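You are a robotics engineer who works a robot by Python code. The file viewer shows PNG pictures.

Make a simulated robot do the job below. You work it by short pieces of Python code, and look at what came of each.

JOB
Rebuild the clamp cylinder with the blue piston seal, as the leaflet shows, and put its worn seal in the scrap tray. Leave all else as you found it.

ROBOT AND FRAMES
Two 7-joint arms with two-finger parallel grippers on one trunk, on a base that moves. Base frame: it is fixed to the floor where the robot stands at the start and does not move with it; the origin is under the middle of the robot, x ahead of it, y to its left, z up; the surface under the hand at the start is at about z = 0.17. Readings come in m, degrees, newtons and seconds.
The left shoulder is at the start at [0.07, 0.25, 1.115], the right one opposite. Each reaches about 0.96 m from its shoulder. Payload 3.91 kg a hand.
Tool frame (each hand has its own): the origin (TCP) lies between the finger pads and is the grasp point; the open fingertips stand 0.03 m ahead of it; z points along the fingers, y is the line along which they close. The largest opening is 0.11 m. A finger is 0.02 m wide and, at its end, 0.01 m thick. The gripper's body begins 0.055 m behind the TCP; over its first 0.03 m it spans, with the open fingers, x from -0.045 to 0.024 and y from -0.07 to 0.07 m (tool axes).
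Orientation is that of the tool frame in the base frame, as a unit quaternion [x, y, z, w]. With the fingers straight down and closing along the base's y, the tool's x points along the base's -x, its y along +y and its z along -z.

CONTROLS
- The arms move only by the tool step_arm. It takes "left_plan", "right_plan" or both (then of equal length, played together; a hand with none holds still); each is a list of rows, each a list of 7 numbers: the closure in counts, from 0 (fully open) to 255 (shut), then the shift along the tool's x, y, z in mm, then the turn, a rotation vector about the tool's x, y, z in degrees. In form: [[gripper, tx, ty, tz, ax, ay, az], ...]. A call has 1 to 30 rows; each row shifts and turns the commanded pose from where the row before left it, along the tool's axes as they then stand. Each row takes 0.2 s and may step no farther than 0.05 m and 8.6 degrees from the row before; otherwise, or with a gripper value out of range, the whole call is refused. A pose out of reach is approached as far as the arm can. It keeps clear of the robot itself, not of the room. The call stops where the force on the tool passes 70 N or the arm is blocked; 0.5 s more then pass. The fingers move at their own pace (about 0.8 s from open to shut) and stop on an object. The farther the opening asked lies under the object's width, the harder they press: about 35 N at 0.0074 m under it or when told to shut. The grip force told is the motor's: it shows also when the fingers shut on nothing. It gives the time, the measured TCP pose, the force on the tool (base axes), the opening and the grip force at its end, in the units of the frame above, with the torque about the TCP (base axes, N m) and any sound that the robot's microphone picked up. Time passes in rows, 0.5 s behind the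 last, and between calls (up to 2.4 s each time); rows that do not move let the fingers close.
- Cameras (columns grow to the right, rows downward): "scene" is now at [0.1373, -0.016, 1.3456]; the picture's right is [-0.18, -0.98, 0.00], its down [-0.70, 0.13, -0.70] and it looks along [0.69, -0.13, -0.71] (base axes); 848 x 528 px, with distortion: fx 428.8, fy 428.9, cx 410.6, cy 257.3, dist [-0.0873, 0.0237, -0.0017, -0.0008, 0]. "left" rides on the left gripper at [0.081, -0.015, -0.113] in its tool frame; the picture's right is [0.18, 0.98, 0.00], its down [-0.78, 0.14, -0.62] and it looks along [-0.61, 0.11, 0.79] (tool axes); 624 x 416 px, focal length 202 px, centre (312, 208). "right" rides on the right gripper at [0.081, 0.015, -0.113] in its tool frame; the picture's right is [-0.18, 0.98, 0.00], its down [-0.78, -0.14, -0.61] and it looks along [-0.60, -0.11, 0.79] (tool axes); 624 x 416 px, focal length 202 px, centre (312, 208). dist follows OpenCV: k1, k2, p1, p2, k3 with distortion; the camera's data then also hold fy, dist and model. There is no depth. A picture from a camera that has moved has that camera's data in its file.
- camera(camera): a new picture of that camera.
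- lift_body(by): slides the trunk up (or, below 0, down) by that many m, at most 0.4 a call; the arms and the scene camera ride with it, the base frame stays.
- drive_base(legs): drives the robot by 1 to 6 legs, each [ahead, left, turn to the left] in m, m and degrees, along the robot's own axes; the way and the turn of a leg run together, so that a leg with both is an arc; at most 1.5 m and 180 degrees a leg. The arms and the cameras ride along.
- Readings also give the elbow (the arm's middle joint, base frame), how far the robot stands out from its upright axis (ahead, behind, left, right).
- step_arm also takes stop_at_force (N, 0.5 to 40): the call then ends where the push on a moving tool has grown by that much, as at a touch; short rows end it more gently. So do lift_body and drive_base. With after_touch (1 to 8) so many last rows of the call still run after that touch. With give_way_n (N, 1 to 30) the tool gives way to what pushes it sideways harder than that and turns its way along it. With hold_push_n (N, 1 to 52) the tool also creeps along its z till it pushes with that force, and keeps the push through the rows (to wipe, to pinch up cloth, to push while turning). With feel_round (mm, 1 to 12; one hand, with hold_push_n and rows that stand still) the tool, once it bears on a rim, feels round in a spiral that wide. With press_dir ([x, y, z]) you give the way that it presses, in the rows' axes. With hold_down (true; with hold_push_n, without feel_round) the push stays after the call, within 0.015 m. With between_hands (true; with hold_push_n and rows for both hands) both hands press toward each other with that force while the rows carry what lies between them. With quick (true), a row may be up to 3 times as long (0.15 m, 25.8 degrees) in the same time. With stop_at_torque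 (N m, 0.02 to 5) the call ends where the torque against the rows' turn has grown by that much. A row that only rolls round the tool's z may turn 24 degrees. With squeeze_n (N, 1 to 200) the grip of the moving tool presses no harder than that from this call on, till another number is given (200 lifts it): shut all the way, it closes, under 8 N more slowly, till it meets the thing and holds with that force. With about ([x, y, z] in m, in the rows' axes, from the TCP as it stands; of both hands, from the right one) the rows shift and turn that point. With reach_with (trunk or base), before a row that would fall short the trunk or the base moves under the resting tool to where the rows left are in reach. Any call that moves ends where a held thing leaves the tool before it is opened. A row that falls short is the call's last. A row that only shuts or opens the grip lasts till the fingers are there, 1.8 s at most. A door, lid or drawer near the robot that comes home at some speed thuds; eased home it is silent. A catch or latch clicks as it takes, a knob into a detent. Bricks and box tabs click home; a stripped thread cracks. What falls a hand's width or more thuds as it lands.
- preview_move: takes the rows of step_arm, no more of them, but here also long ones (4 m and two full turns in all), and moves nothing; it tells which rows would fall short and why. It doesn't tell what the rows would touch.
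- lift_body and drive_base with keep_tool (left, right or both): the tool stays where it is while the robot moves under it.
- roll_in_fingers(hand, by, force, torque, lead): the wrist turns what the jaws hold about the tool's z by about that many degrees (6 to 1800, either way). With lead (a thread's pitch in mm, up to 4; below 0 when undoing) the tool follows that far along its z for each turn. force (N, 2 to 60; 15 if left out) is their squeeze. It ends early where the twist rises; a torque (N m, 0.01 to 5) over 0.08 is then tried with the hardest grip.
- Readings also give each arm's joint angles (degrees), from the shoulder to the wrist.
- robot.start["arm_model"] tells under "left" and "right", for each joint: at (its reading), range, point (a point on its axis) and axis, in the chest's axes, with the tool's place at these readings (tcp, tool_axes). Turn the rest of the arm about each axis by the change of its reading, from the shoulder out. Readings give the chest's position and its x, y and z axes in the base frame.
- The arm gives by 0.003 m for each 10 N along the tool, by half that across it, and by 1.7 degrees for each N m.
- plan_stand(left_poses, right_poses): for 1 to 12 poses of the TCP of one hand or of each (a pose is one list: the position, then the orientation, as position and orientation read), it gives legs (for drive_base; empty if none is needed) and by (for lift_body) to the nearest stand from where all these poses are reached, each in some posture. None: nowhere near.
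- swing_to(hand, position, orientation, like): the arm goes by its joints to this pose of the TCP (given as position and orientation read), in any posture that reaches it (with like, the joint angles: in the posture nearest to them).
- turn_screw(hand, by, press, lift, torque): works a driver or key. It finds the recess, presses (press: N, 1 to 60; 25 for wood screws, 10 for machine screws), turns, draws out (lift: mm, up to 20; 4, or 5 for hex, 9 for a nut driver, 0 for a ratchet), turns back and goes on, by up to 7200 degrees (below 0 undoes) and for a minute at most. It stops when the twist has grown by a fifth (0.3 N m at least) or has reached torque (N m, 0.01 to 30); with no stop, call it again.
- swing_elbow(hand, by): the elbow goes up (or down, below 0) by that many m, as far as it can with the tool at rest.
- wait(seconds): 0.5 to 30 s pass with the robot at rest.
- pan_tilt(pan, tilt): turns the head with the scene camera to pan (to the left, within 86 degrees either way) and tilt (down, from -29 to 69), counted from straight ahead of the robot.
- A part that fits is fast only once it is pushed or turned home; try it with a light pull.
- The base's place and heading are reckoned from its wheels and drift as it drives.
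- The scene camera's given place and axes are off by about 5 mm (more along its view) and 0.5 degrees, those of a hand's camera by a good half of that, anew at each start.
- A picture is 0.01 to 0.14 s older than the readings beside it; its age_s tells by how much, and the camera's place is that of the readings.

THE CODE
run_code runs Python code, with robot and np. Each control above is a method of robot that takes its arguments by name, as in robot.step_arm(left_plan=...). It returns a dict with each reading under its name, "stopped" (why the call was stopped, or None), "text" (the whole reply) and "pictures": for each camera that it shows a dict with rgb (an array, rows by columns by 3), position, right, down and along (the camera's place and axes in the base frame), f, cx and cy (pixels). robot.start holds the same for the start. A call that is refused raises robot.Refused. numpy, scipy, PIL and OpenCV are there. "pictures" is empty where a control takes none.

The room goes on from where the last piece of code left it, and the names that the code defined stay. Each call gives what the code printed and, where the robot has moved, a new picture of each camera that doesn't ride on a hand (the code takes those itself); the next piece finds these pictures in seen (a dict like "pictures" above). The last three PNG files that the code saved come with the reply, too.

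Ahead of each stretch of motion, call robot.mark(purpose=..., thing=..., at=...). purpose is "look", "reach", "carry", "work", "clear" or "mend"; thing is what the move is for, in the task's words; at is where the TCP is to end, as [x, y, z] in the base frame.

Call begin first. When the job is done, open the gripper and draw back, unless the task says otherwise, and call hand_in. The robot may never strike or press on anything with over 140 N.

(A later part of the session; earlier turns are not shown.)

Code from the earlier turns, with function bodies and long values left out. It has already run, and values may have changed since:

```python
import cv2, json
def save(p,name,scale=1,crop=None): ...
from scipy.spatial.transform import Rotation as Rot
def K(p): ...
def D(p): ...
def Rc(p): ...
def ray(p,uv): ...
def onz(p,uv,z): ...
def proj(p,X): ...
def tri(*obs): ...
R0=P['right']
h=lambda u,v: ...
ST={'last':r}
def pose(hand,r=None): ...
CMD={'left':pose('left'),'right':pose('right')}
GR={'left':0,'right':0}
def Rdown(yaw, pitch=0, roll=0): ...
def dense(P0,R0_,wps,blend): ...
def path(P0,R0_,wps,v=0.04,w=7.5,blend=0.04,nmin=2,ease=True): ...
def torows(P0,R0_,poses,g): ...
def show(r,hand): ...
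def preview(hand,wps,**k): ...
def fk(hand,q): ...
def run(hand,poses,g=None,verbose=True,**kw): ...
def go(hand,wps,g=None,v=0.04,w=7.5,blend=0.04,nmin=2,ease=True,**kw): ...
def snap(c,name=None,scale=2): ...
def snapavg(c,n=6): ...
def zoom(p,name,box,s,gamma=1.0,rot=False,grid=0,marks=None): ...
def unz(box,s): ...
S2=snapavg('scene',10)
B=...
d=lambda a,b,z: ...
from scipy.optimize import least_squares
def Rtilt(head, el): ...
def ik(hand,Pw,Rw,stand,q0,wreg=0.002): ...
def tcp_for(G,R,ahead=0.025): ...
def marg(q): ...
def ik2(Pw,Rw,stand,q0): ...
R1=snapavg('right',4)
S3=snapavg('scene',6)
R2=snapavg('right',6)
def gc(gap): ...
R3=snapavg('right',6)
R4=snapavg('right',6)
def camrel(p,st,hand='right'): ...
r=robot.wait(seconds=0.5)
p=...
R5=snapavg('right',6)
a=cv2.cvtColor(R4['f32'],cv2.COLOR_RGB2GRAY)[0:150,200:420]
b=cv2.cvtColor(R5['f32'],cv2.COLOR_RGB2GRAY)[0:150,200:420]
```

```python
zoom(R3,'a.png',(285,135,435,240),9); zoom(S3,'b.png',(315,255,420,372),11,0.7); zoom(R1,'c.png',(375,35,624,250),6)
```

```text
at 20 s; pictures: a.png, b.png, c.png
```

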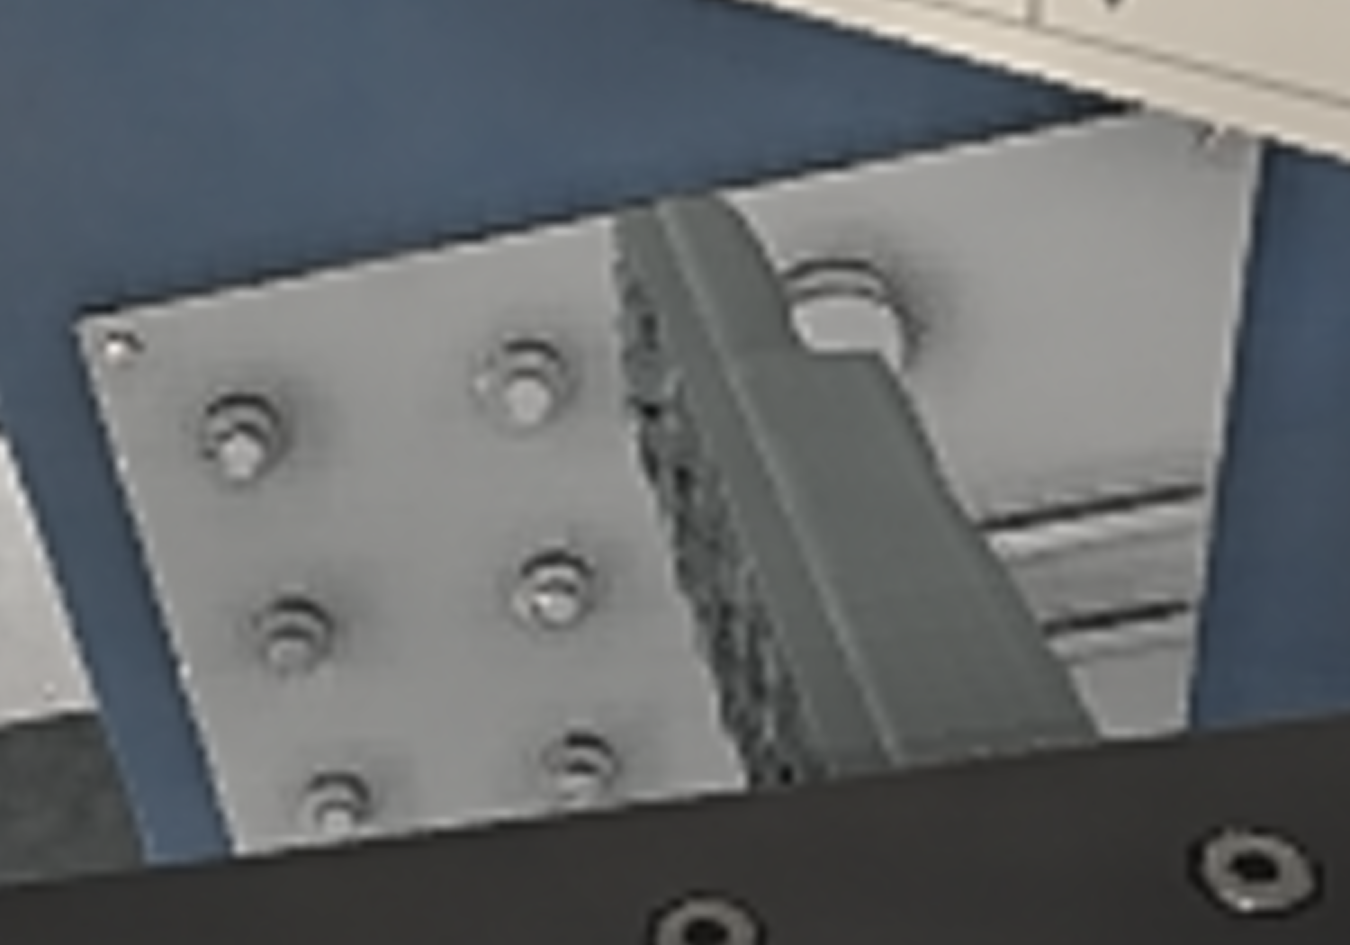

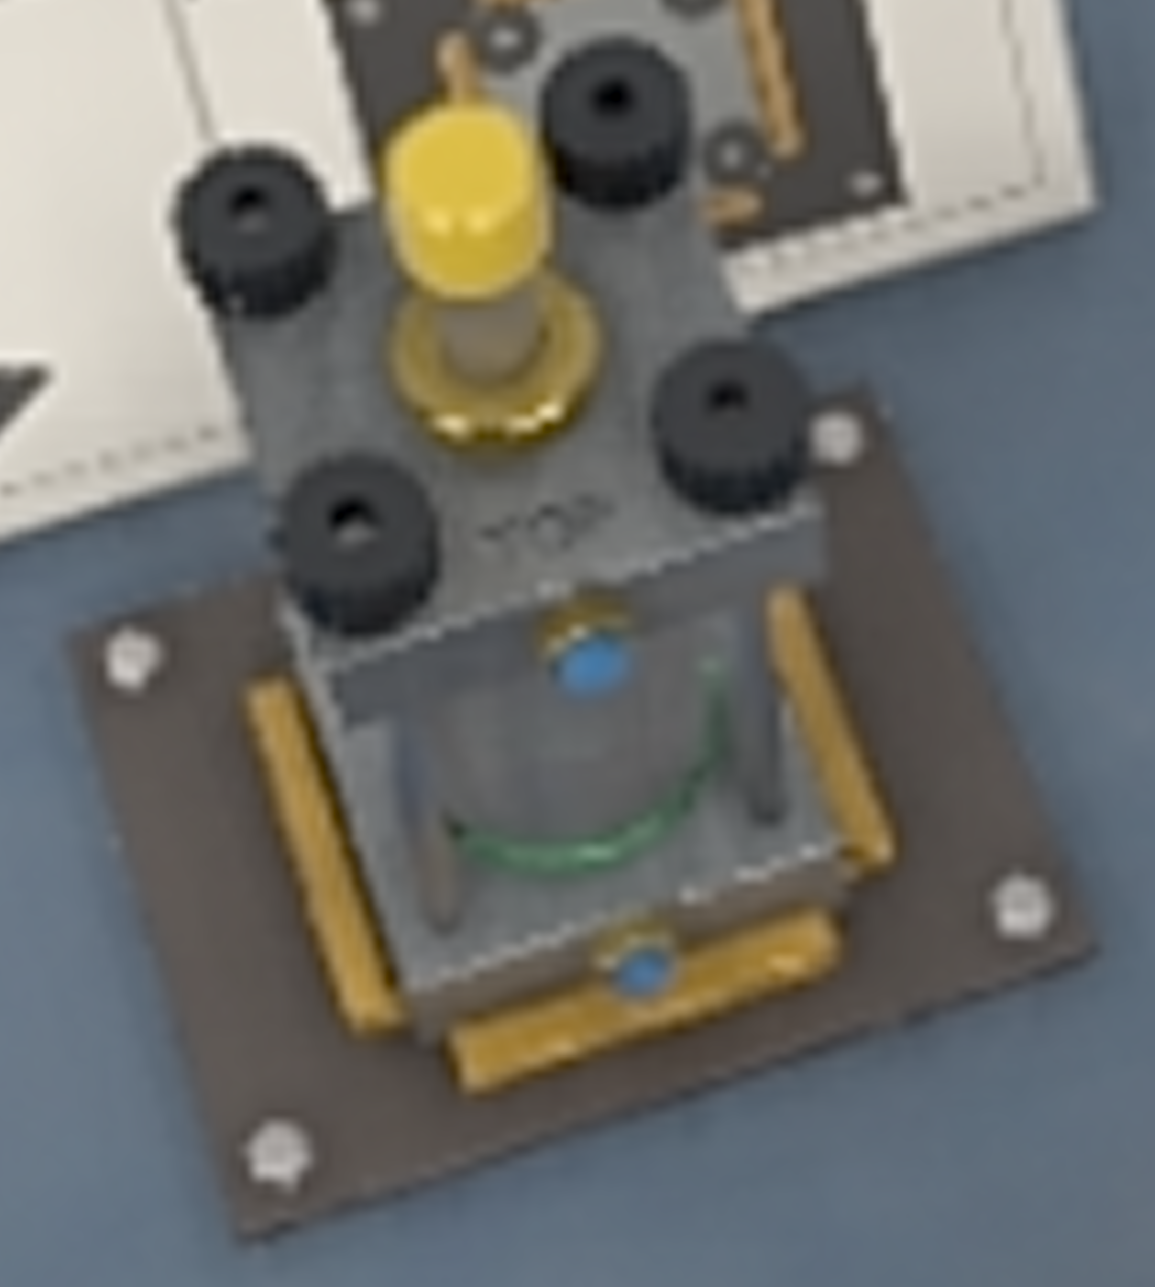

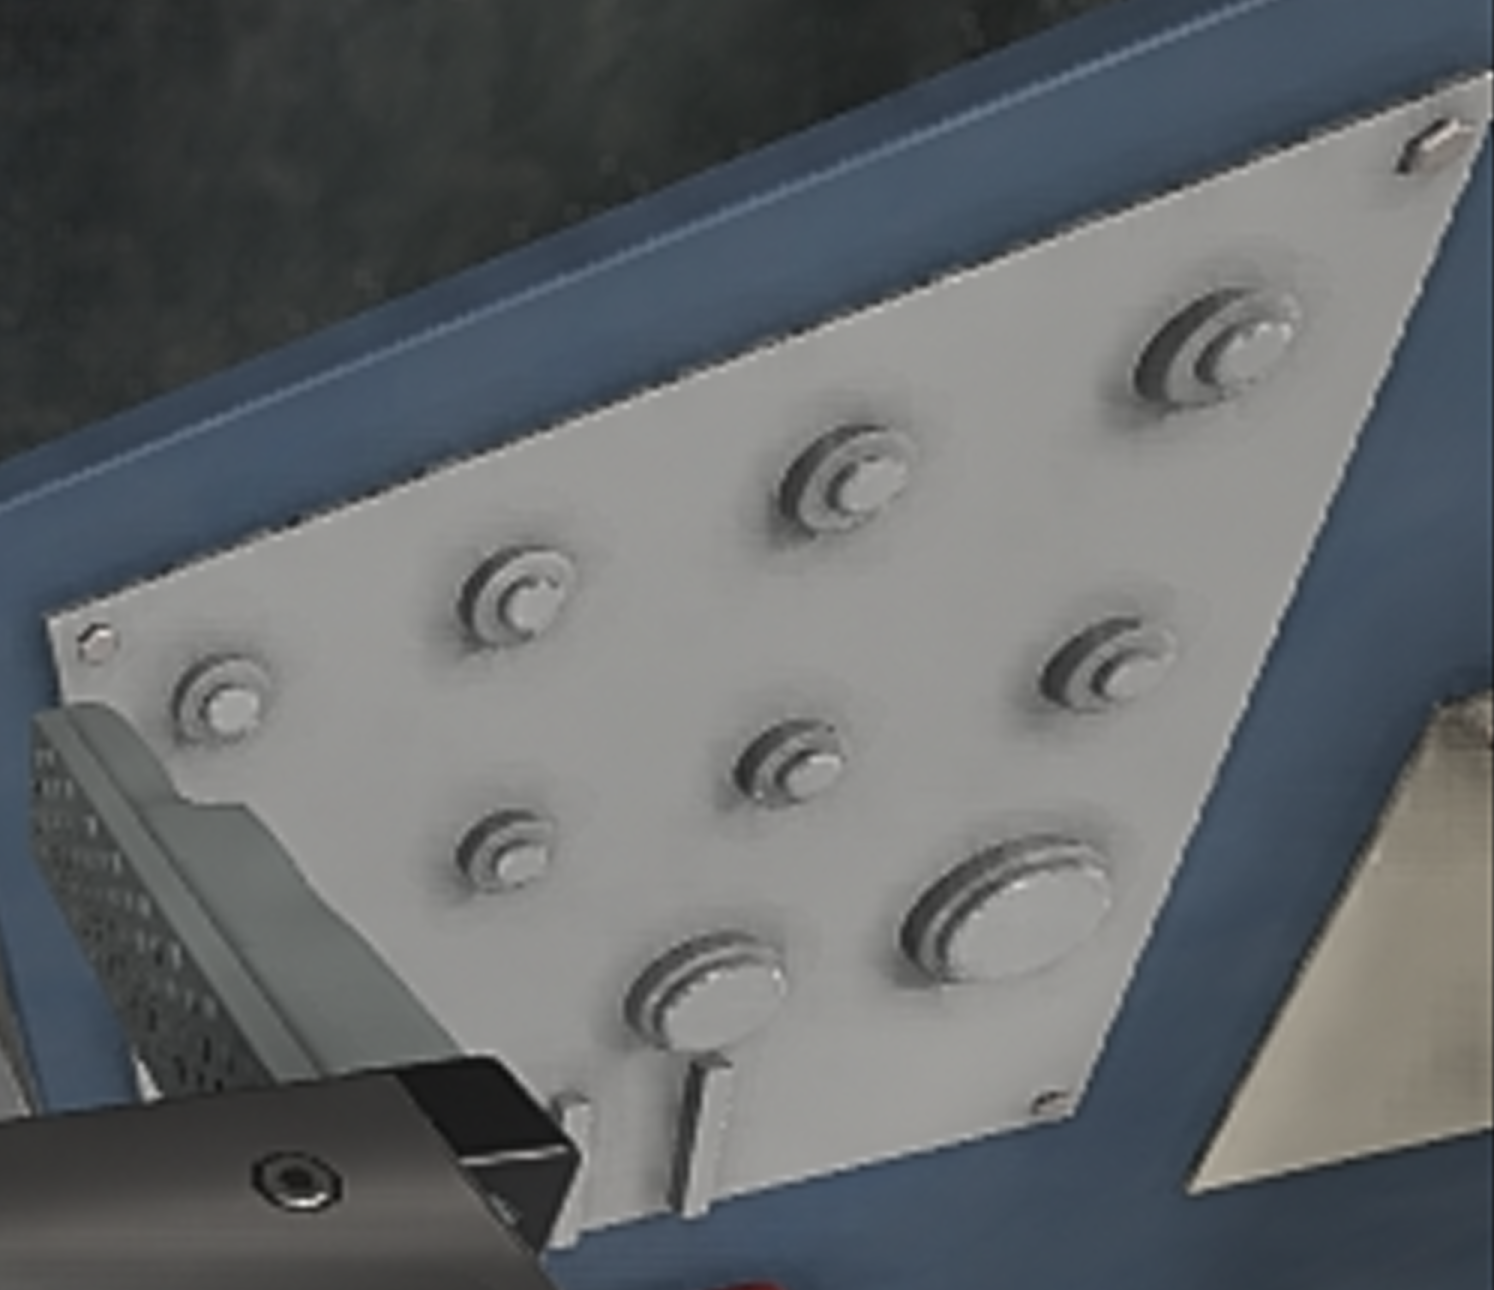

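```python
OBS=[]
def add(p,box,s,d):
    u=unz(box,s)
    for k,v in d.items(): OBS.append((p,k,np.array(u(*v))))
add(R4,(250,50,380,200),8,dict(pbBL=(122,308),pbBR=(791,166),pbFR=(820,686),nBL=(237,615),nBR=(680,527),nFL=(341,1002),cap=(494,915),bbBL=(262,360),bbBR=(666,278),gl=(496,757)))
add(R3,(260,0,370,135),9,dict(pbFL=(165,340),pbBL=(676,193),nFL=(249,599),nBL=(663,486),nFR=(354,1034),nBR=(717,951),cap=(499,828)))
add(R2,(415,20,565,125),9,dict(pbFL=(755,143),pbFR=(153,405),pbBR=(169,808),nFL=(1140,342),nFR=(768,485),nBR=(727,797),cap=(1090,603),bbFL=(677,258),bbFR=(312,402),bbBR=(318,735),gl=(880,572)))
add(R4,(405,0,624,155),7,dict(bFL=(146,984),bFR=(1384,774),cFL=(97,1028),cFR=(1391,810),p1=(327,863),p2=(657,804),p3=(1010,742),p4=(1372,678),q1=(417,455),q2=(811,374),q3=(1222,288),tFR=(1412,906)))
add(R2,(245,60,395,235),8,dict(bFL=(1002,124),bFR=(145,518),cFL=(1031,68),cFR=(101,499),cBR=(492,1202),p1=(918,280),p2=(683,384),p3=(462,483),p4=(256,576),q1=(986,543),q2=(765,630),q3=(556,712),big1=(1022,773),big2=(797,850),blue=(569,950),cup=(548,1102)))
add(S3,(410,130,615,345),6.5,dict(bFL=(441,1300),bFR=(1240,1014),bBL=(77,580),bBR=(785,383),cFL=(428,1350),cFR=(1283,1032),cBL=(38,570),cBR=(792,361),p1=(507,1171),p2=(722,1096),p3=(932,1024),p4=(1133,955),q1=(391,958),q2=(600,888),q3=(801,822),big1=(300,755),big2=(523,684),blue=(749,604),cup=(753,451)))
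add(R3,(285,135,435,240),9,dict(bFL=(119,349),cFL=(77,323),p1=(238,456),p2=(292,650),q1=(526,401),q2=(556,607)))
add(S3,(315,255,420,372),11,dict(pbBL=(131,657),pbBR=(836,436),pbFL=(279,1152),pbFR=(1023,905),nBL=(249,205),nBR=(614,97),nFL=(354,518),nFR=(731,396),cap=(462,165),bbFL=(410,990),bbFR=(848,848),gl=(495,342)))
add(R1,(375,35,624,250),6,dict(bFL=(1440,143),bFR=(97,643),bBL=(1052,1107),cFR=(47,618),cBL=(1072,1115),p1=(1258,353),p2=(872,485),p3=(536,602),p4=(232,709),q1=(1136,676),q2=(815,775),q3=(521,865),big1=(1031,925),big2=(722,1012)))
add(S2,(495,205,755,485),5,dict(bFL=(106,1062),bFR=(1183,1297),bBL=(176,375),bBR=(960,514),cFL=(62,1092),cFR=(1231,1352),cBL=(149,357),cBR=(984,502),**{k:B[k] for k in 'p1 p2 p3 p4 q1 q2 q3 big1 big2 blue cup'.split()}))
add(S2,(330,235,460,395),8,dict(pbFL=(146,982),pbFR=(803,1137),pbBR=(915,752),nFL=(317,360),nFR=(646,426),nBR=(731,210),nBL=(425,153),cap=(527,122),bbFL=(303,905),bbFR=(683,985),bbBR=(775,698),gl=(530,335)))
for p in (R1,S2): p['pre']=True
NOM_T=np.array([0.0809,0.0157,-0.1132]); NOM_R=Rot.from_matrix(np.array([[-0.1764,0.9844,-0.0006],[-0.777,-0.1397,-0.6139],[-0.6043,-0.1079,0.7894]]).T)
def campose(p,mode):
    if p['cam']=='right' and mode=='tcp':
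        Pm,Rm=pose('right',p['state']); return Pm+Rm.apply(NOM_T),Rm*NOM_R
    return np.array(p['position'],float),Rot.from_matrix(Rc(p).T)
def BA(mode,sp=0.0005,sr=0.06,sf=0.002,spx=0.35,verbose=True):
    views=[];[views.append(o[0]) for o in OBS if not any(o[0] is v for v in views)]
    names=sorted(set(o[1] for o in OBS)); names=[n for n in names if sum(o[1]==n for o in OBS)>1]
    ob=[(next(i for i,v in enumerate(views) if v is o[0]),names.index(o[1]),o[2]) for o in OBS if o[1] in names]
    X0=np.array([tri(*[(o[0],o[2]) for o in OBS if o[1]==n])[0] for n in names]); nv=len(views)
    vi=np.array([o[0] for o in ob]);pi=np.array([o[1] for o in ob]);uv=np.array([o[2] for o in ob])
    base=[campose(v,mode) for v in views]
    def cams(x):
        out=[]
        for i,v in enumerate(views):
            t,R=base[i]; m=x[0:7] if v['cam']=='right' else x[7:14]; e=x[17+6*i:23+6*i]
            t=t+R.apply(m[:3]+e[:3]); R=R*Rot.from_rotvec(m[3:6]+e[3:])
            if v.get('pre'): Rb=Rot.from_rotvec([0,0,x[16]]); t=Rb.apply(t)+[x[14],x[15],0]; R=Rb*R
            M=R.as_matrix().T; q=dict(v); q.update(position=t,right=M[0],down=M[1],along=M[2],f=v['f']*(1+m[6]),fy=v.get('fy',v['f'])*(1+m[6])); out.append(q)
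        return out
    sig=np.r_[[.002]*3,[np.radians(.25)]*3,sf,[.004]*3,[np.radians(.5)]*3,sf,.005,.005,np.radians(.4),np.tile(np.r_[[sp]*3,[np.radians(sr)]*3],nv)]
    n0=len(sig)
    def f(x):
        X=x[n0:].reshape(-1,3); cs=cams(x); e=np.zeros((len(ob),2))
        for i in range(nv): e[vi==i]=proj(cs[i],X[pi[vi==i]])-uv[vi==i]
        return np.r_[e.ravel()/spx,x[:n0]/sig]
    s=least_squares(f,np.r_[np.zeros(n0),X0.ravel()],x_scale=1e-3,loss='soft_l1',f_scale=2); x=s.x
    e=s.fun[:2*len(ob)].reshape(-1,2)*spx
    if verbose:
        print(mode,'cost %.1f rms px %.2f'%(s.cost,np.sqrt((e**2).mean())))
        print(' right mount mm',1000*x[:3],'deg',np.degrees(x[3:6]),'f',x[6],'\n scene',1000*x[7:10],np.degrees(x[10:13]),x[13],' base',1000*x[14:16],np.degrees(x[16]))
        for i,v in enumerate(views): print('  view',v['cam'],v['id'],np.round(1000*x[17+6*i:20+6*i],1),np.round(np.degrees(x[20+6*i:23+6*i]),2),'rms %.2f'%np.sqrt((e[vi==i]**2).mean()))
    return dict(zip(names,x[n0:].reshape(-1,3))),x,{v['id']:c for v,c in zip(views,cams(x))}
Wa,xa,ca=BA('cam'); Wb,xb,cb=BA('tcp')
for k in Wa: print(k,Wa[k],np.round(1000*(Wb[k]-Wa[k]),1))
```

```text
cam cost 66.3 rms px 0.22
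 right mount mm [2.5166 2.1843 0.9856] deg [ 0.1742 -0.0387 -0.1208] f -0.00024831116020633564 
 scene [-6.5761 -0.0917 16.1436] [0.5193 0.4758 0.0103] -0.00012360148961073613  base [ 0.4245 -1.3843] -0.023172004057324634
  view right 8 [0.6 0.3 0. ] [ 0.    0.06 -0.03] rms 0.19
  view right 7 [-0.2 -0.2 -0.6] [ 0.02  0.   -0.01] rms 0.22
  view right 6 [-0.1  0.4  0.6] [-0.04 -0.06  0.04] rms 0.25
  view scene 5 [-0.2  0.1 -0.2] [0.01 0.03 0.01] rms 0.22
  view right 3 [-0.1 -0.5  0.1] [ 0.02 -0.   -0.01] rms 0.17
  view scene 2 [ 0.1 -0.1  0.3] [ 0.   -0.03 -0.01] rms 0.25
tcp cost 59.7 rms px 0.22
 right mount mm [1.153  2.6165 0.7789] deg [ 0.0139 -0.0358 -0.1463] f -0.00022520336241868346 
 scene [-3.7179  0.1086 14.1477] [ 0.5993  0.3971 -0.1255] 0.0003920682286225162  base [-0.0082 -0.9514] 0.0724272314748773
  view right 8 [ 0.3 -0.1  0.3] [ 0.01 -0.02  0.01] rms 0.19
  view right 7 [-0.2  0.  -0.2] [ 0.01  0.01 -0.01] rms 0.22
  view right 6 [ 0.   0.5 -0. ] [-0.03 -0.    0.01] rms 0.25
  view scene 5 [-0.2  0.1 -0. ] [ 0.    0.01 -0.01] rms 0.22
  view right 3 [-0.  -0.3  0. ] [ 0.02  0.01 -0.01] rms 0.16
  view scene 2 [ 0.1 -0.1  0.1] [ 0.01 -0.01  0.01] rms 0.25
bBL [0.7203 0.1206 0.8431] [-2.2 -0.7  4.1]
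bBR [ 0.7714 -0.1337  0.847 ] [-2.1  0.7  4.8]
bFL [0.4545 0.0637 0.8436] [-0.9 -1.5  3.6]
bFR [ 0.5093 -0.1922  0.8438] [-0.4 -0.2  3.9]
bbBR [0.5318 0.2293 0.8643] [-1.7 -1.7  3.4]
bbFL [0.4491 0.2823 0.864 ] [-1.5 -2.1  3. ]
bbFR [0.4625 0.2135 0.8661] [-1.3 -1.9  3.2]
big1 [0.634  0.0662 0.8531] [-1.7 -0.8  3.9]
big2 [ 0.6506 -0.0076  0.8524] [-1.5 -0.5  3.9]
blue [ 0.6744 -0.0893  0.851 ] [-1.7  0.1  4.5]
cBL [0.728  0.1321 0.8407] [-2.2 -0.7  4.1]
cBR [ 0.7845 -0.1416  0.8444] [-2.3  0.8  4.9]
cFL [0.4428 0.0709 0.842 ] [-1.  -1.5  3.7]
cFR [ 0.5018 -0.2039  0.8412] [-0.3 -0.2  4. ]
cap [0.4901 0.2563 1.0208] [-1.8 -1.9  2.7]
cup [ 0.7319 -0.1072  0.8588] [-2.   0.4  4.6]
gl [0.4905 0.2565 0.977 ] [-1.8 -1.9  2.9]
nBL [0.5106 0.2871 0.9878] [-1.9 -1.9  2.8]
nBR [0.5216 0.2364 0.9872] [-1.8 -1.8  2.8]
nFL [0.4601 0.2763 0.9873] [-1.8 -2.   2.7]
nFR [0.471  0.2255 0.987 ] [-1.6 -1.9  2.7]
p1 [0.4852 0.0391 0.8536] [-1.  -1.3  3.6]
p2 [ 0.4997 -0.0275  0.8523] [-0.8 -1.   3.7]
p3 [ 0.514  -0.0945  0.8531] [-0.7 -0.6  3.8]
p4 [ 0.5283 -0.1615  0.8525] [-0.5 -0.3  3.8]
pbBL [0.5219 0.3246 0.845 ] [-2.  -2.   3.6]
pbBR [0.5472 0.2068 0.8452] [-1.7 -1.6  3.6]
pbFL [0.4337 0.3058 0.8448] [-1.5 -2.2  3.1]
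pbFR [0.4587 0.1879 0.845 ] [-1.4 -1.9  3.5]
q1 [0.559  0.0552 0.8524] [-1.3 -1.   3.7]
q2 [ 0.5734 -0.0116  0.8527] [-1.1 -0.7  3.8]
q3 [ 0.5881 -0.0785  0.852 ] [-1.  -0.4  3.8]
at 20 s; pictures: none, as the robot has not moved
```

```python
MT=NOM_T+NOM_R.apply(xb[:3]); MR=NOM_R*Rot.from_rotvec(xb[3:6]); print(MT)
def toolcam(p):
    q=dict(p); M=MR.as_matrix().T; q.update(position=MT.copy(),right=M[0],down=M[1],along=M[2]); return q
def wcam(p):
    Pm,Rm=pose('right',p['state']); q=dict(p); M=(Rm*MR).as_matrix().T; q.update(position=Pm+Rm.apply(MT),right=M[0],down=M[1],along=M[2]); return q
def fingers(gap):
    out=[]
    for s in (1,-1):
        y=s*gap/2; out.append(np.array([[.01,y,-.04],[.01,y,.03],[-.01,y,.03],[-.01,y,-.04]])); out.append(np.array([[.01,y,.03],[.01,y+s*.01,.03],[.01,y+s*.01,0.01]]))
    return out
for p,g,n in ((R2,.1101,'a.png'),(R3,.07,'b.png'),(R5,.0452,'c.png')):
    zoom(p,n,(205,140,425,230),7,0.7,marks=[proj(toolcam(p),f) for f in fingers(g)])
```

```text
[ 0.0782  0.0164 -0.1142]
at 20 s; pictures: a.png, b.png, c.png
```

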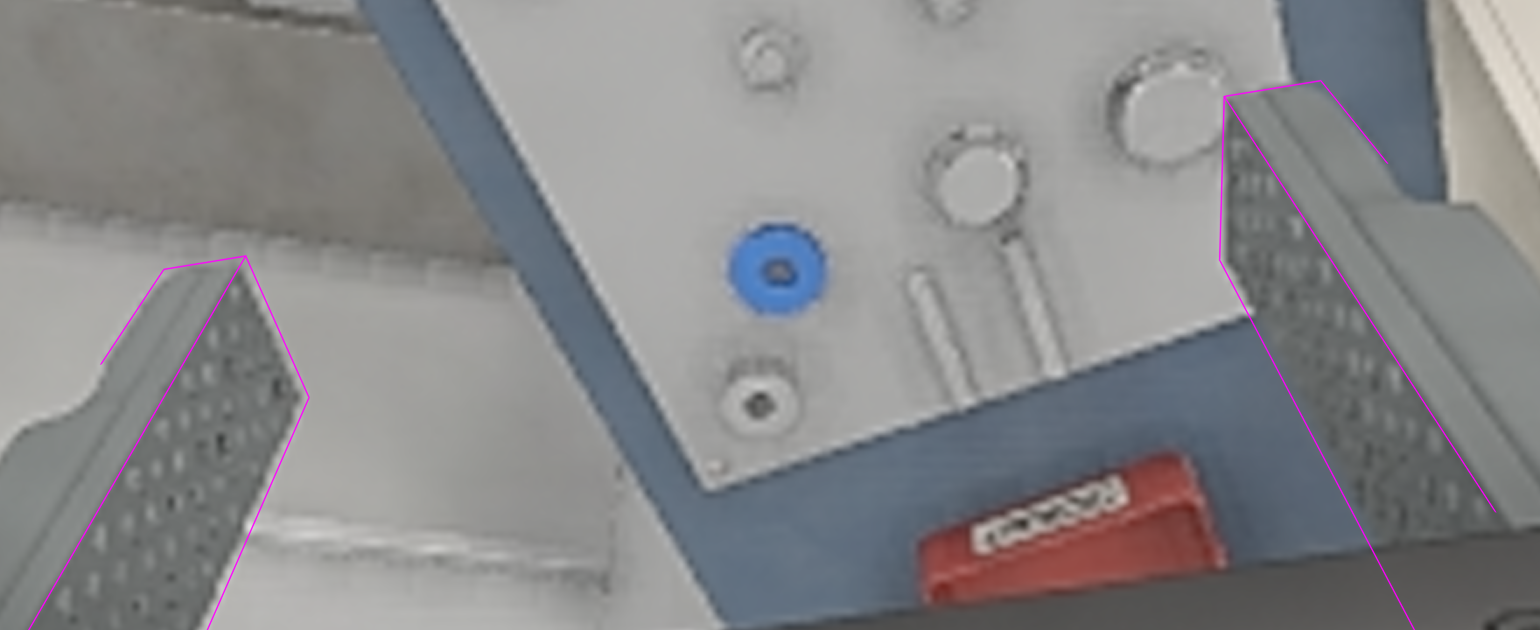

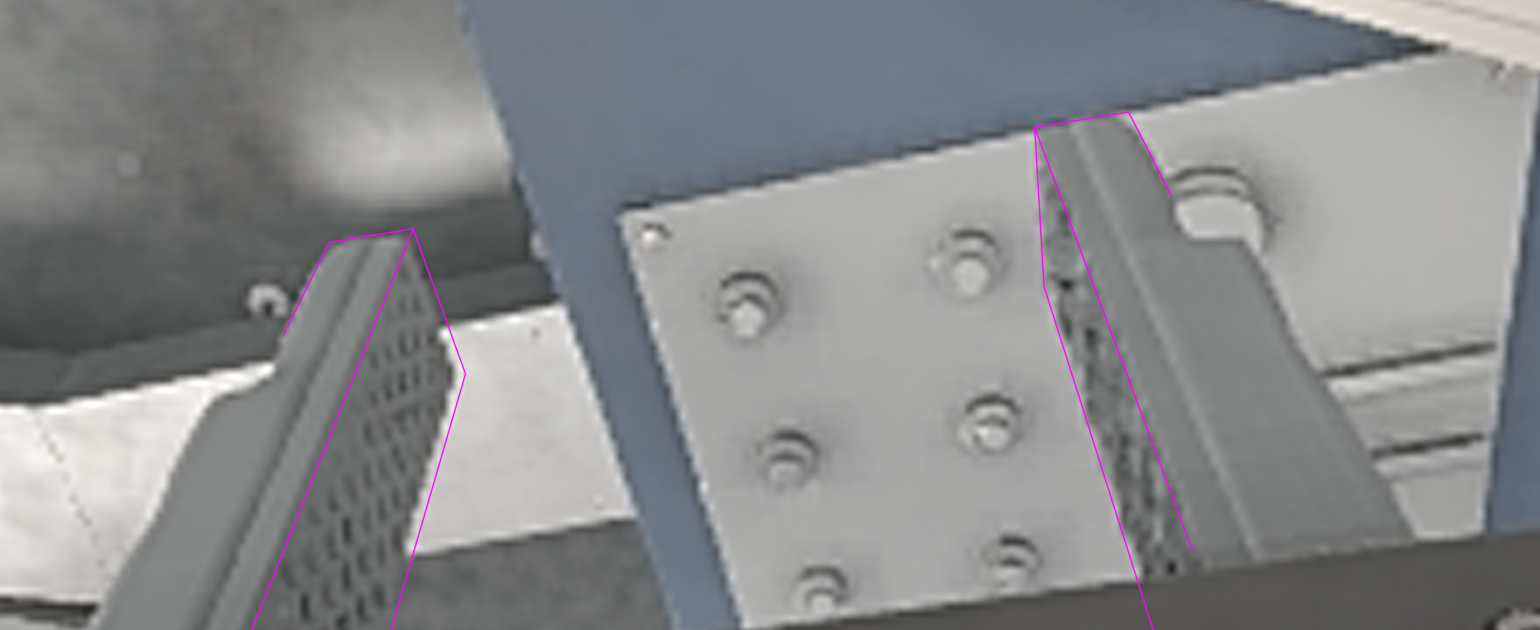

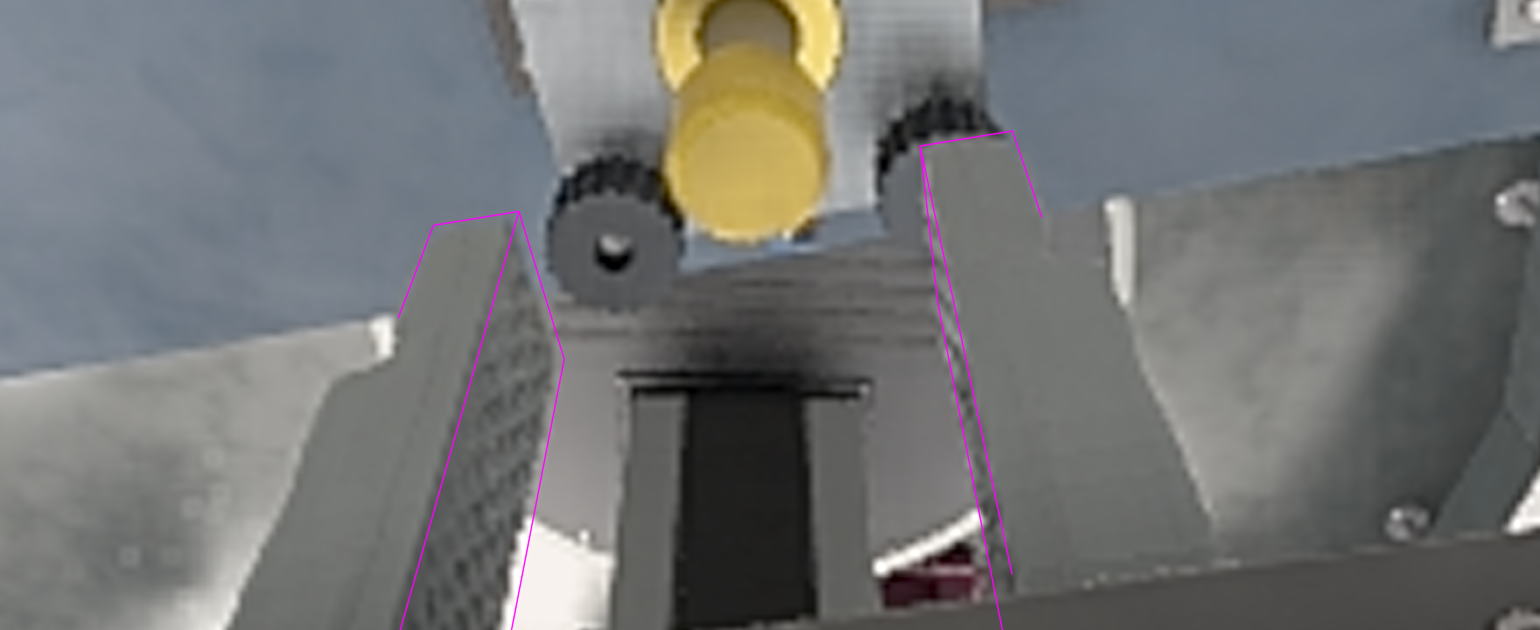

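```python
W=Wb
def sync(hand='right'): CMD[hand]=pose(hand)
def mv(wps,g=None,s=True,**k):
    if s: sync()
    return go('right',wps,g=g,**k)
def hold(n,g=None,**k):
    return run('right',[CMD['right']]*n,g=g,**k)
def onplane(p,uv,n,d):
    o,dd=ray(p,uv); n=np.array(n,float); return o+dd*(d-o@n)/(dd@n)
u=unz((205,140,425,230),7)
print('finger profile',[np.round(1000*(onplane(toolcam(R3),u(*v),[1,0,0],0.01)-[0,.035,0]),1) for v in [(1125,118),(1180,232),(1245,240),(1310,365),(1415,535)]])
HD=12.0; RV=Rtilt(HD,90)
CAPP=np.array([W['cap'][0],W['cap'][1],1.039])
mv([(CAPP,RV)],g=gc(0.036),v=0.012)
robot.mark(purpose="reach",thing="yellow rod cap",at=CAPP.tolist())
p=snapavg('right',3); zoom(p,'a.png',(255,110,375,220),8,0.7,marks=[proj(toolcam(p),[[0.0105*np.cos(a),0.0105*np.sin(a),0.0155] for a in np.linspace(0,6.3,40)])])
```

```text
finger profile [array([10. ,  9.4, 28.6]), array([10. ,  9.2,  3.1]), array([10. , 14.2, -0. ]), array([ 10. ,  13.8, -20.4]), array([ 10. ,  14.4, -41.3])]
t 21.4 stopped None | pos [0.4899 0.2535 1.0381] z [-0.0022  0.0018 -1.    ] yaw -167.9 | F [0.2, 0.0, -0.6] T [0.0, 0.0, 0.01] gap 0.0361 grip 0.0 | J [71.8, 17.9, -84.3, 106.2, -106.7, 94.4, 74.6] elbow [0.4481, -0.1163, 1.2035] chest z 1.3234
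   >> right joints allow a turn about the tool's z of: [100.0, -250.0]
   meas-cmd mm [ 1.571  -0.8739 -0.9   ] deg [0.102 0.126 0.06 ]
at 21 s; pictures: scene, a.png
```

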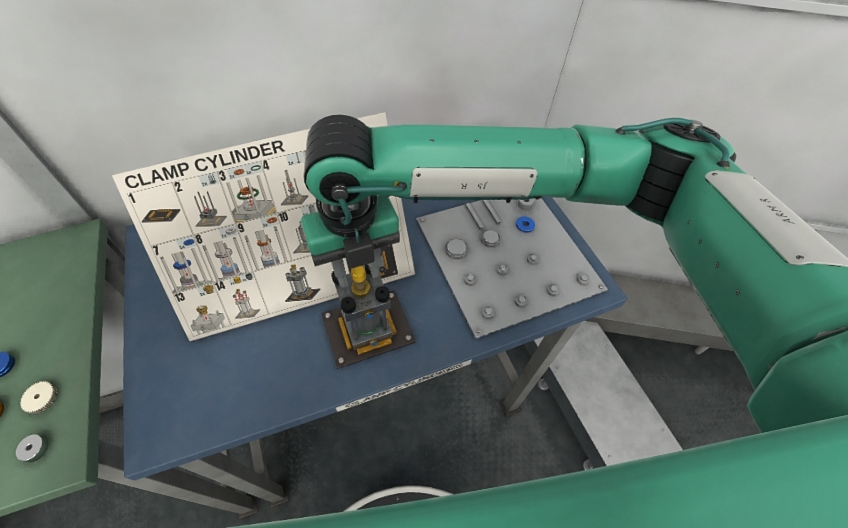

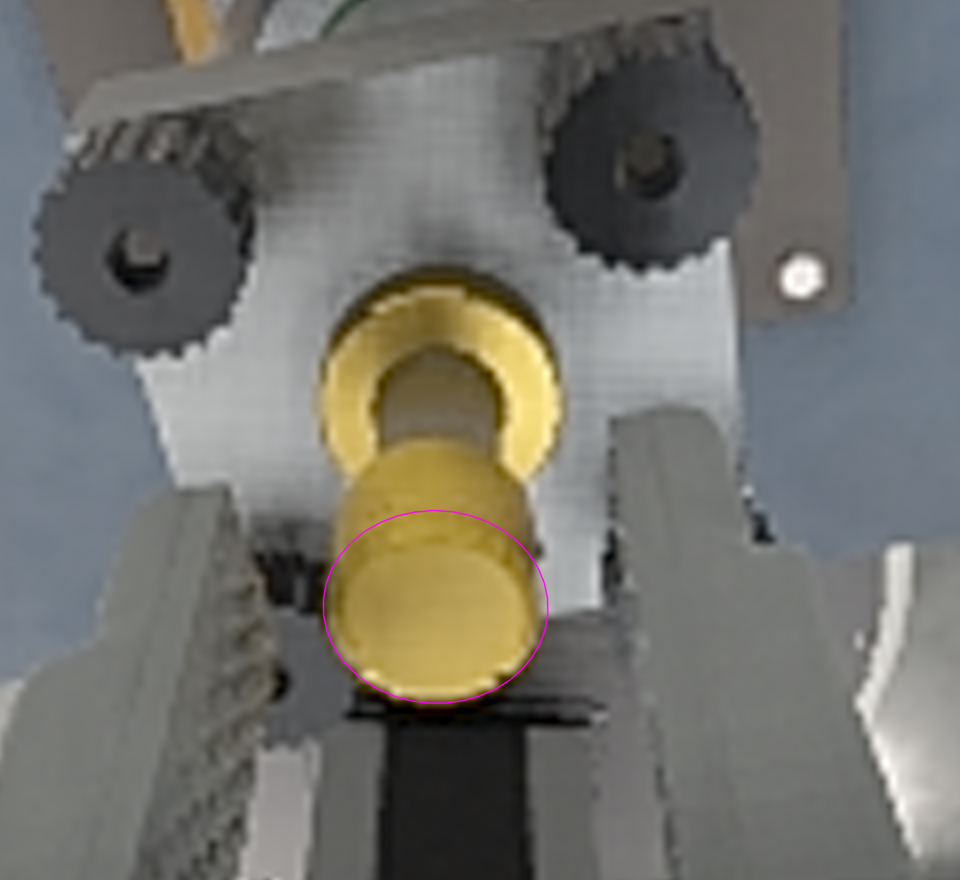

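```python
ABS=[np.array([0.4908,0.2556,1.0381])]
HIST=[]
def run(hand,poses,g=None,verbose=True,**kw):
    g=GR[hand] if g is None else g
    rows=torows(*CMD[hand],poses,g); P0=CMD[hand][0].copy()
    i=0
    while i<len(rows):
        r=robot.step_arm(**{hand+'_plan':rows[i:i+30]},**kw); ST['last']=r; GR[hand]=rows[min(i+30,len(rows))-1][0]
        i+=30
        if r['stopped']: break
    if r['stopped'] or 'hold_push_n' in kw or 'give_way_n' in kw: CMD[hand]=pose(hand,r)
    else: CMD[hand]=poses[-1]
    e=1000*(pose(hand,r)[0]-poses[-1][0]); HIST.append((hand,P0,poses[-1][0],pose(hand,r)[0],r['stopped']))
    if verbose: show(r,hand); print('   meas-target mm',np.round(e,1),'deg',np.round((pose(hand,r)[1]*poses[-1][1].inv()).as_rotvec(degrees=True),2))
    return r
def show(r,hand):
    Pm,Rm=pose(hand,r); yt=Rm.apply([0,1,0]); zt=Rm.apply([0,0,1])
    print('t',r['time'],'stopped',r['stopped'],'| pos',Pm,'head %.1f el %.1f'%(np.degrees(np.arctan2(yt[0],-yt[1])),np.degrees(np.arctan2(-zt[2],Rm.apply([1,0,0])[2]))),'| F',r[hand+'_ft_force'],'T',r[hand+'_ft_torque'],'gap',r[hand+'_finger_gap'],'grip',r[hand+'_grip_force'],'| J',np.round(r[hand+'_joint angles']).astype(int),'chest z',r['chest position'][2])
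    known=('time','left_','right_','trunk','robot x','stands','chest','head pan','right joints allow','left joints allow')
    for l in r['text'].split('\n'):
        if l and not l.startswith(known): print('   >>',l)
sync()
r=hold(1,g=255,squeeze_n=15)
GRASP={'cap':pose('right')}
p=snapavg('right',3); zoom(p,'a.png',(255,110,375,220),6,0.7); Rcap0=p
robot.mark(purpose="carry",thing="yellow rod cap",at=[0.49,0.254,1.06])
r=mv([(CMD['right'][0]+[0,0,0.022],None)],s=False,v=0.005,stop_at_force=8)
p=snapavg('right',3); zoom(p,'b.png',(255,110,375,220),6,0.7)
s=snapavg('scene',3); zoom(s,'c.png',(320,230,410,340),8,0.7)
```

```text
t 22.6 stopped None | pos [0.4893 0.2549 1.0375] head 11.7 el 90.0 | F [-0.7, -1.2, -0.1] T [-0.09, -0.01, 0.03] gap 0.0193 grip 11.6 | J [  72   18  -84  106 -107   94   75] chest z 1.3234
   meas-target mm [-0.6  1.4 -0.6] deg [ 0.24 -0.09 -0.35]
t 24.5 stopped None | pos [0.4893 0.2535 1.0598] head 11.7 el 90.0 | F [0.3, -0.1, -2.6] T [0.01, 0.02, -0.03] gap 0.0192 grip 13.8 | J [  73   18  -83  107 -105   96   76] chest z 1.3234
   meas-target mm [-0.6  0.  -0.3] deg [ 0.13 -0.1  -0.35]
at 25 s; pictures: scene, a.png, b.png, c.png
```

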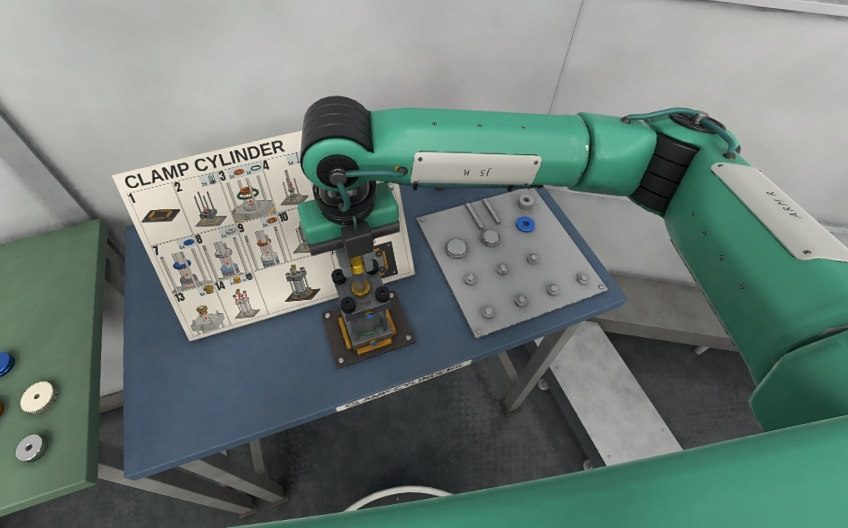

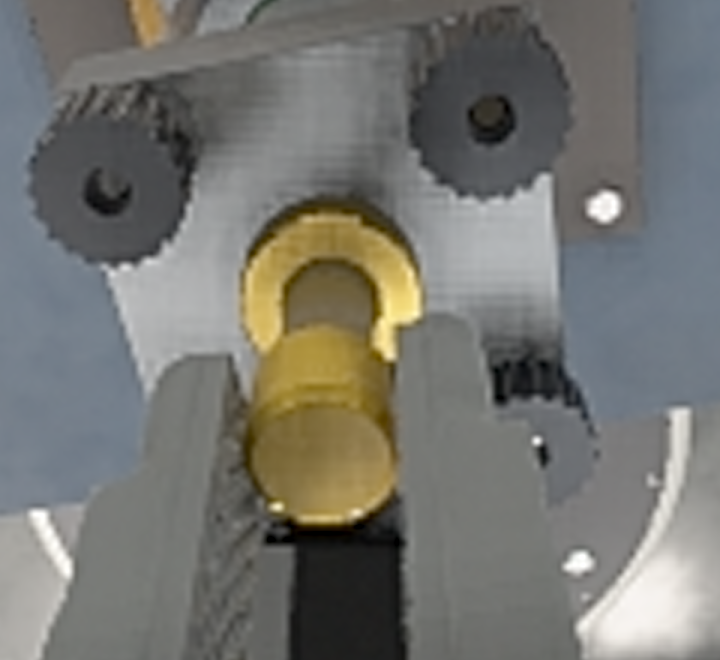

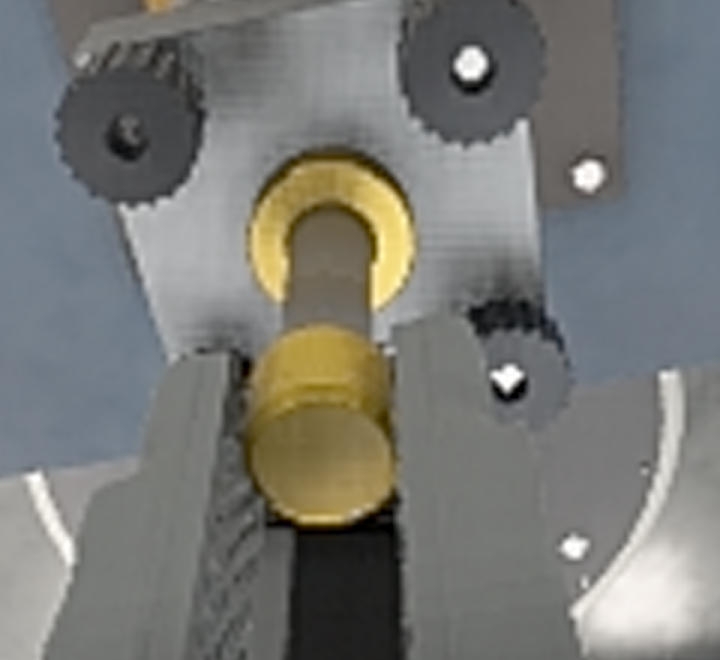

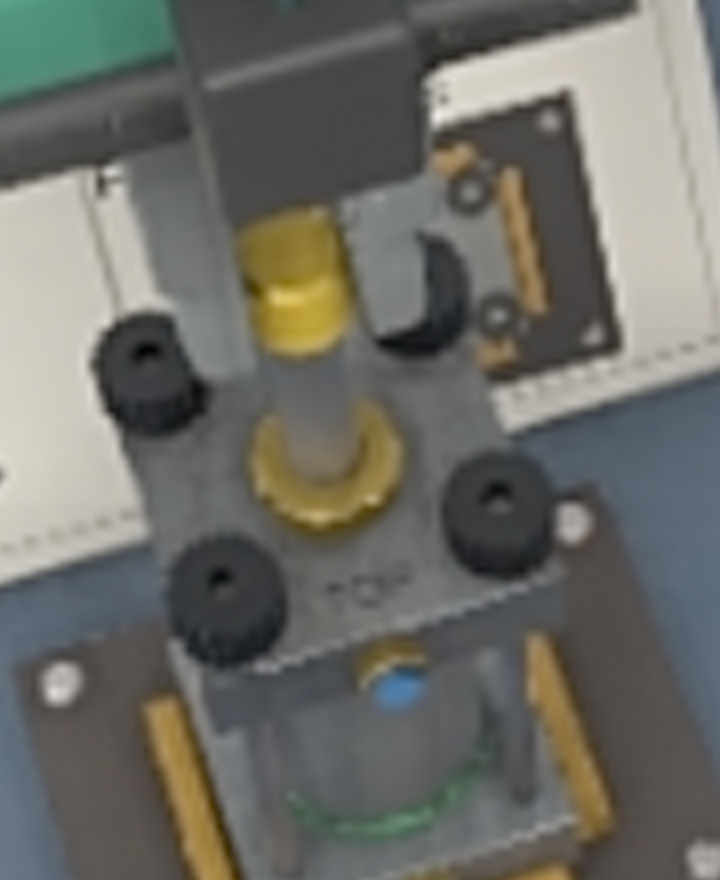

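```python
AX=np.array([0.4886,0.2546])
RL=Rdown(-65,80); zl=RL.apply([0,0,1]); print(zl,RL.apply([1,0,0]))
LG=np.r_[AX,1.006]-0.018*zl; LPRE=LG-0.07*zl
sync('left')
wl=[((0.36,0.56,1.07),Rdown(-35,65)),(LPRE,RL)]
preview('left',wl+[(LG,RL)],v=0.045,w=8,blend=0.1)
q=np.array(ST['last']['left_joint angles'])
for Pw,Rw in wl+[(LG,RL)]:
    q,e,pts=ik('left',Pw,Rw,(0.0087,0.2388,-0.3,1.3234),q); print(np.round(q),e,pts[3],pts[5])
```

```text
[ 0.4162 -0.8925 -0.1736] [-0.0734  0.1574 -0.9848]
21 rows
left hand would fall short: row 7, 8, 9, 10 (row 7: joint 4 at its end (1 is at the shoulder); short by 0.01 m and 2.0 degrees; another posture of the arm reaches the last pose; with reach_with the robot looks for a place from which the rows are in reach)
[ 47. 104. -97. 143. 110.  18. -50.] 7.892412578956438e-05 [0.0203 0.8826 1.3745] [0.2159 0.6617 1.1503]
[ 34.  60. -75. 124.  51.   2.  -2.] 4.87348710577208e-05 [0.2052 0.8245 1.1469] [0.3699 0.5057 1.0543]
[ 52.  50. -94. 118. 112.  12. -58.] 2.5735422051259264e-05 [0.2941 0.78   1.1556] [0.399  0.4432 1.0422]
at 25 s; pictures: scene
```

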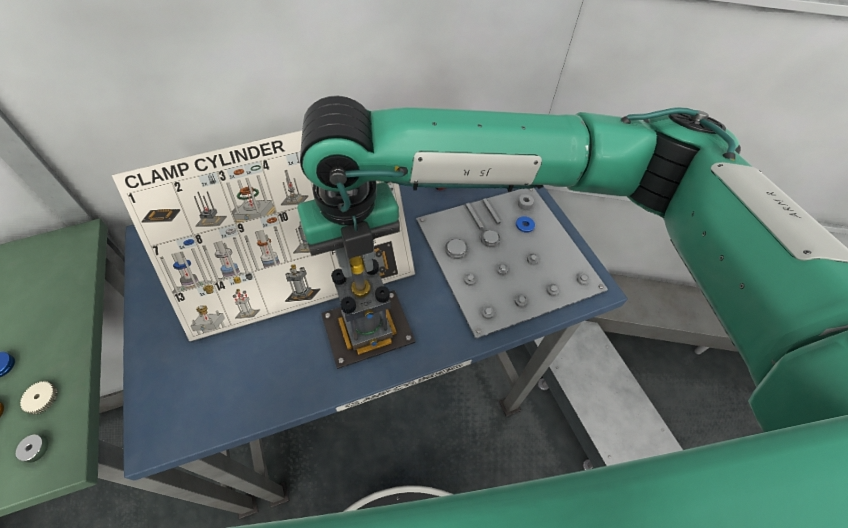

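```python
RL=Rdown(-55,80); zl=RL.apply([0,0,1])
LG=np.r_[AX,1.006]-0.018*zl; LPRE=LG-0.07*zl
wl=[((0.39,0.58,1.03),Rdown(-20,50)),(LPRE,RL)]
preview('left',wl+[(LG,RL)],v=0.045,w=8,blend=0.1)
q=np.array(ST['last']['left_joint angles'])
for Pw,Rw in path(*CMD['left'],wl,v=0.045,w=8,blend=0.1)[::3]+[(LG,RL)]:
    q,e,pts=ik('left',Pw,Rw,(0.0087,0.2388,-0.3,1.3234),q); print(Pw,np.round(q),pts[3],pts[5],'cam',Pw+Rw.apply([.081,-.015,-.113]))
```

```text
19 rows
left hand would fall short: row 7, 8, 9 (row 7: joint 4 at its end (1 is at the shoulder); short by 0.039 m and 7.0 degrees; another posture of the arm reaches the last pose; with reach_with the robot looks for a place from which the rows are in reach)
[0.2648 0.8687 1.2025] [ 72. 128. -71. 125.  94. -76.  37.] [-0.1428  0.8154  1.4023] [0.2261 0.8477 1.3876] cam [0.1902 0.7943 1.2945]
[0.3045 0.7771 1.1478] [ 71. 127. -81. 138.  82. -55.  36.] [-0.1361  0.8207  1.3981] [0.2222 0.7672 1.3199] cam [0.1937 0.7283 1.2178]
[0.3478 0.6772 1.0881] [ 43. 117. -78. 144.  39. -26.  63.] [-0.0324  0.8551  1.4453] [0.2322 0.7013 1.2364] cam [0.2143 0.6674 1.1285]
[0.3846 0.58   1.0425] [ 56.  99. -99. 144.  -2. -30.  77.] [0.0428 0.8878 1.3439] [0.2462 0.6371 1.1621] cam [0.2494 0.6145 1.0522]
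[0.4142 0.4541 1.0257] [ 15.  77. -61. 140. -20. -26.  79.] [0.1155 0.8756 1.2261] [0.2765 0.5641 1.1064] cam [0.2958 0.5243 1.001 ]
[0.4364 0.3384 1.0217] [ 12.  56. -54. 130.  -5. -12.  47.] [0.139  0.811  1.0938] [0.3223 0.4909 1.0595] cam [0.3482 0.4309 0.9649]
[0.4784 0.2691 1.0091] [ 18.  42. -56. 122.  11. -15.  27.] [0.1822 0.7458 1.0352] [0.3681 0.4254 1.0421] cam [0.3942 0.3632 0.949 ]
at 25 s; pictures: scene
```

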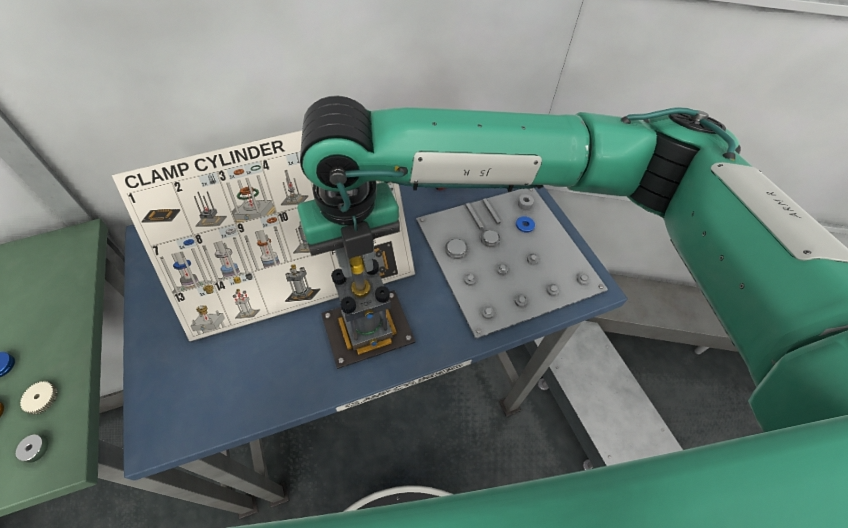

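```python
RL=Rdown(-62,80); zl=RL.apply([0,0,1])
LG=np.r_[AX,1.006]-0.018*zl; LPRE=LG-0.07*zl
wl=[((0.405,0.62,1.06),Rdown(-50,58)),(LPRE,RL)]
ps=path(*CMD['left'],wl+[(LG,RL)],v=0.045,w=8,blend=0.1)
t=robot.preview_move(left_plan=torows(*CMD['left'],ps,0))['text']; print(t)
if 'every row' in t:
    robot.mark(purpose="reach",thing="piston rod",at=LG.tolist())
    r=go('left',wl,g=gc(0.034),v=0.045,w=8,blend=0.1)
    L2=snapavg('left',4); zoom(L2,'a.png',(0,0,624,416),2,0.8,rot=True)
    R6=snapavg('right',3); save(R6,'b.png',2)
```

```text
left hand would fall short: row 16, 17, 18, 19, 20, 21, 22, 23 (row 16: joint 3, 5 at its end (1 is at the shoulder); short by 0.004 m and 0.0 degrees; another posture of the arm reaches the last pose; with reach_with the robot looks for a place from which the rows are in reach)
at 25 s; pictures: scene
```

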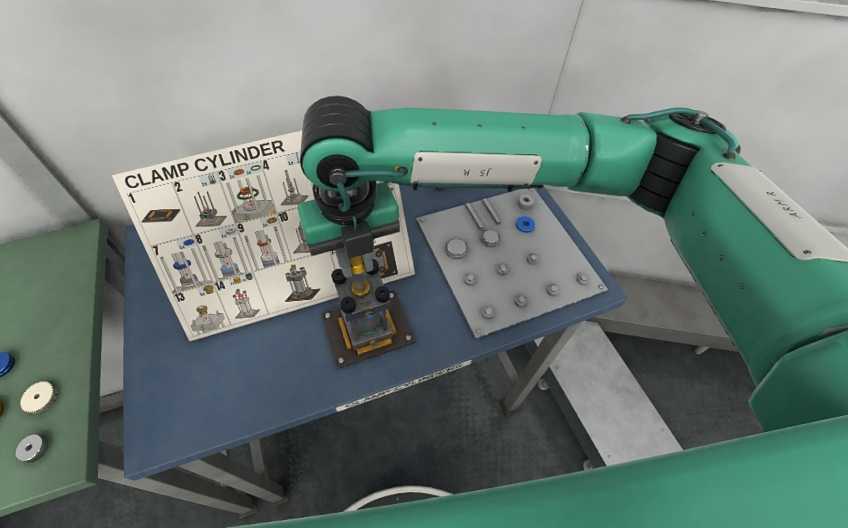

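```python
for hd,pt in [(-75,78),(-70,72),(-60,70),(-80,75),(-45,78),(-55,75)]:
  for mid in [((0.405,0.62,1.06),-50,50),((0.42,0.58,1.04),-45,42),((0.41,0.62,1.02),-30,45)]:
    RL=Rdown(hd,pt); zl=RL.apply([0,0,1]); LG=np.r_[AX,1.006]-0.018*zl; LPRE=LG-0.07*zl
    wl=[(mid[0],Rdown(mid[1],mid[2])),(LPRE,RL)]
    ps=path(*CMD['left'],wl+[(LG,RL)],v=0.045,w=8,blend=0.1)
    print(hd,pt,mid,robot.preview_move(left_plan=torows(*CMD['left'],ps,0))['text'][:150])
```

```text
-75 78 ((0.405, 0.62, 1.06), -50, 50) every row is in reach
-75 78 ((0.42, 0.58, 1.04), -45, 42) every row is in reach
-75 78 ((0.41, 0.62, 1.02), -30, 45) every row is in reach
-70 72 ((0.405, 0.62, 1.06), -50, 50) every row is in reach
-70 72 ((0.42, 0.58, 1.04), -45, 42) every row is in reach
-70 72 ((0.41, 0.62, 1.02), -30, 45) every row is in reach
-60 70 ((0.405, 0.62, 1.06), -50, 50) every row is in reach
-60 70 ((0.42, 0.58, 1.04), -45, 42) every row is in reach
-60 70 ((0.41, 0.62, 1.02), -30, 45) every row is in reach
-80 75 ((0.405, 0.62, 1.06), -50, 50) every row is in reach
-80 75 ((0.42, 0.58, 1.04), -45, 42) every row is in reach
-80 75 ((0.41, 0.62, 1.02), -30, 45) every row is in reach
-45 78 ((0.405, 0.62, 1.06), -50, 50) every row is in reach
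-45 78 ((0.42, 0.58, 1.04), -45, 42) every row is in reach
-45 78 ((0.41, 0.62, 1.02), -30, 45) every row is in reach
-55 75 ((0.405, 0.62, 1.06), -50, 50) every row is in reach
-55 75 ((0.42, 0.58, 1.04), -45, 42) every row is in reach
-55 75 ((0.41, 0.62, 1.02), -30, 45) every row is in reach
at 25 s; pictures: scene
```

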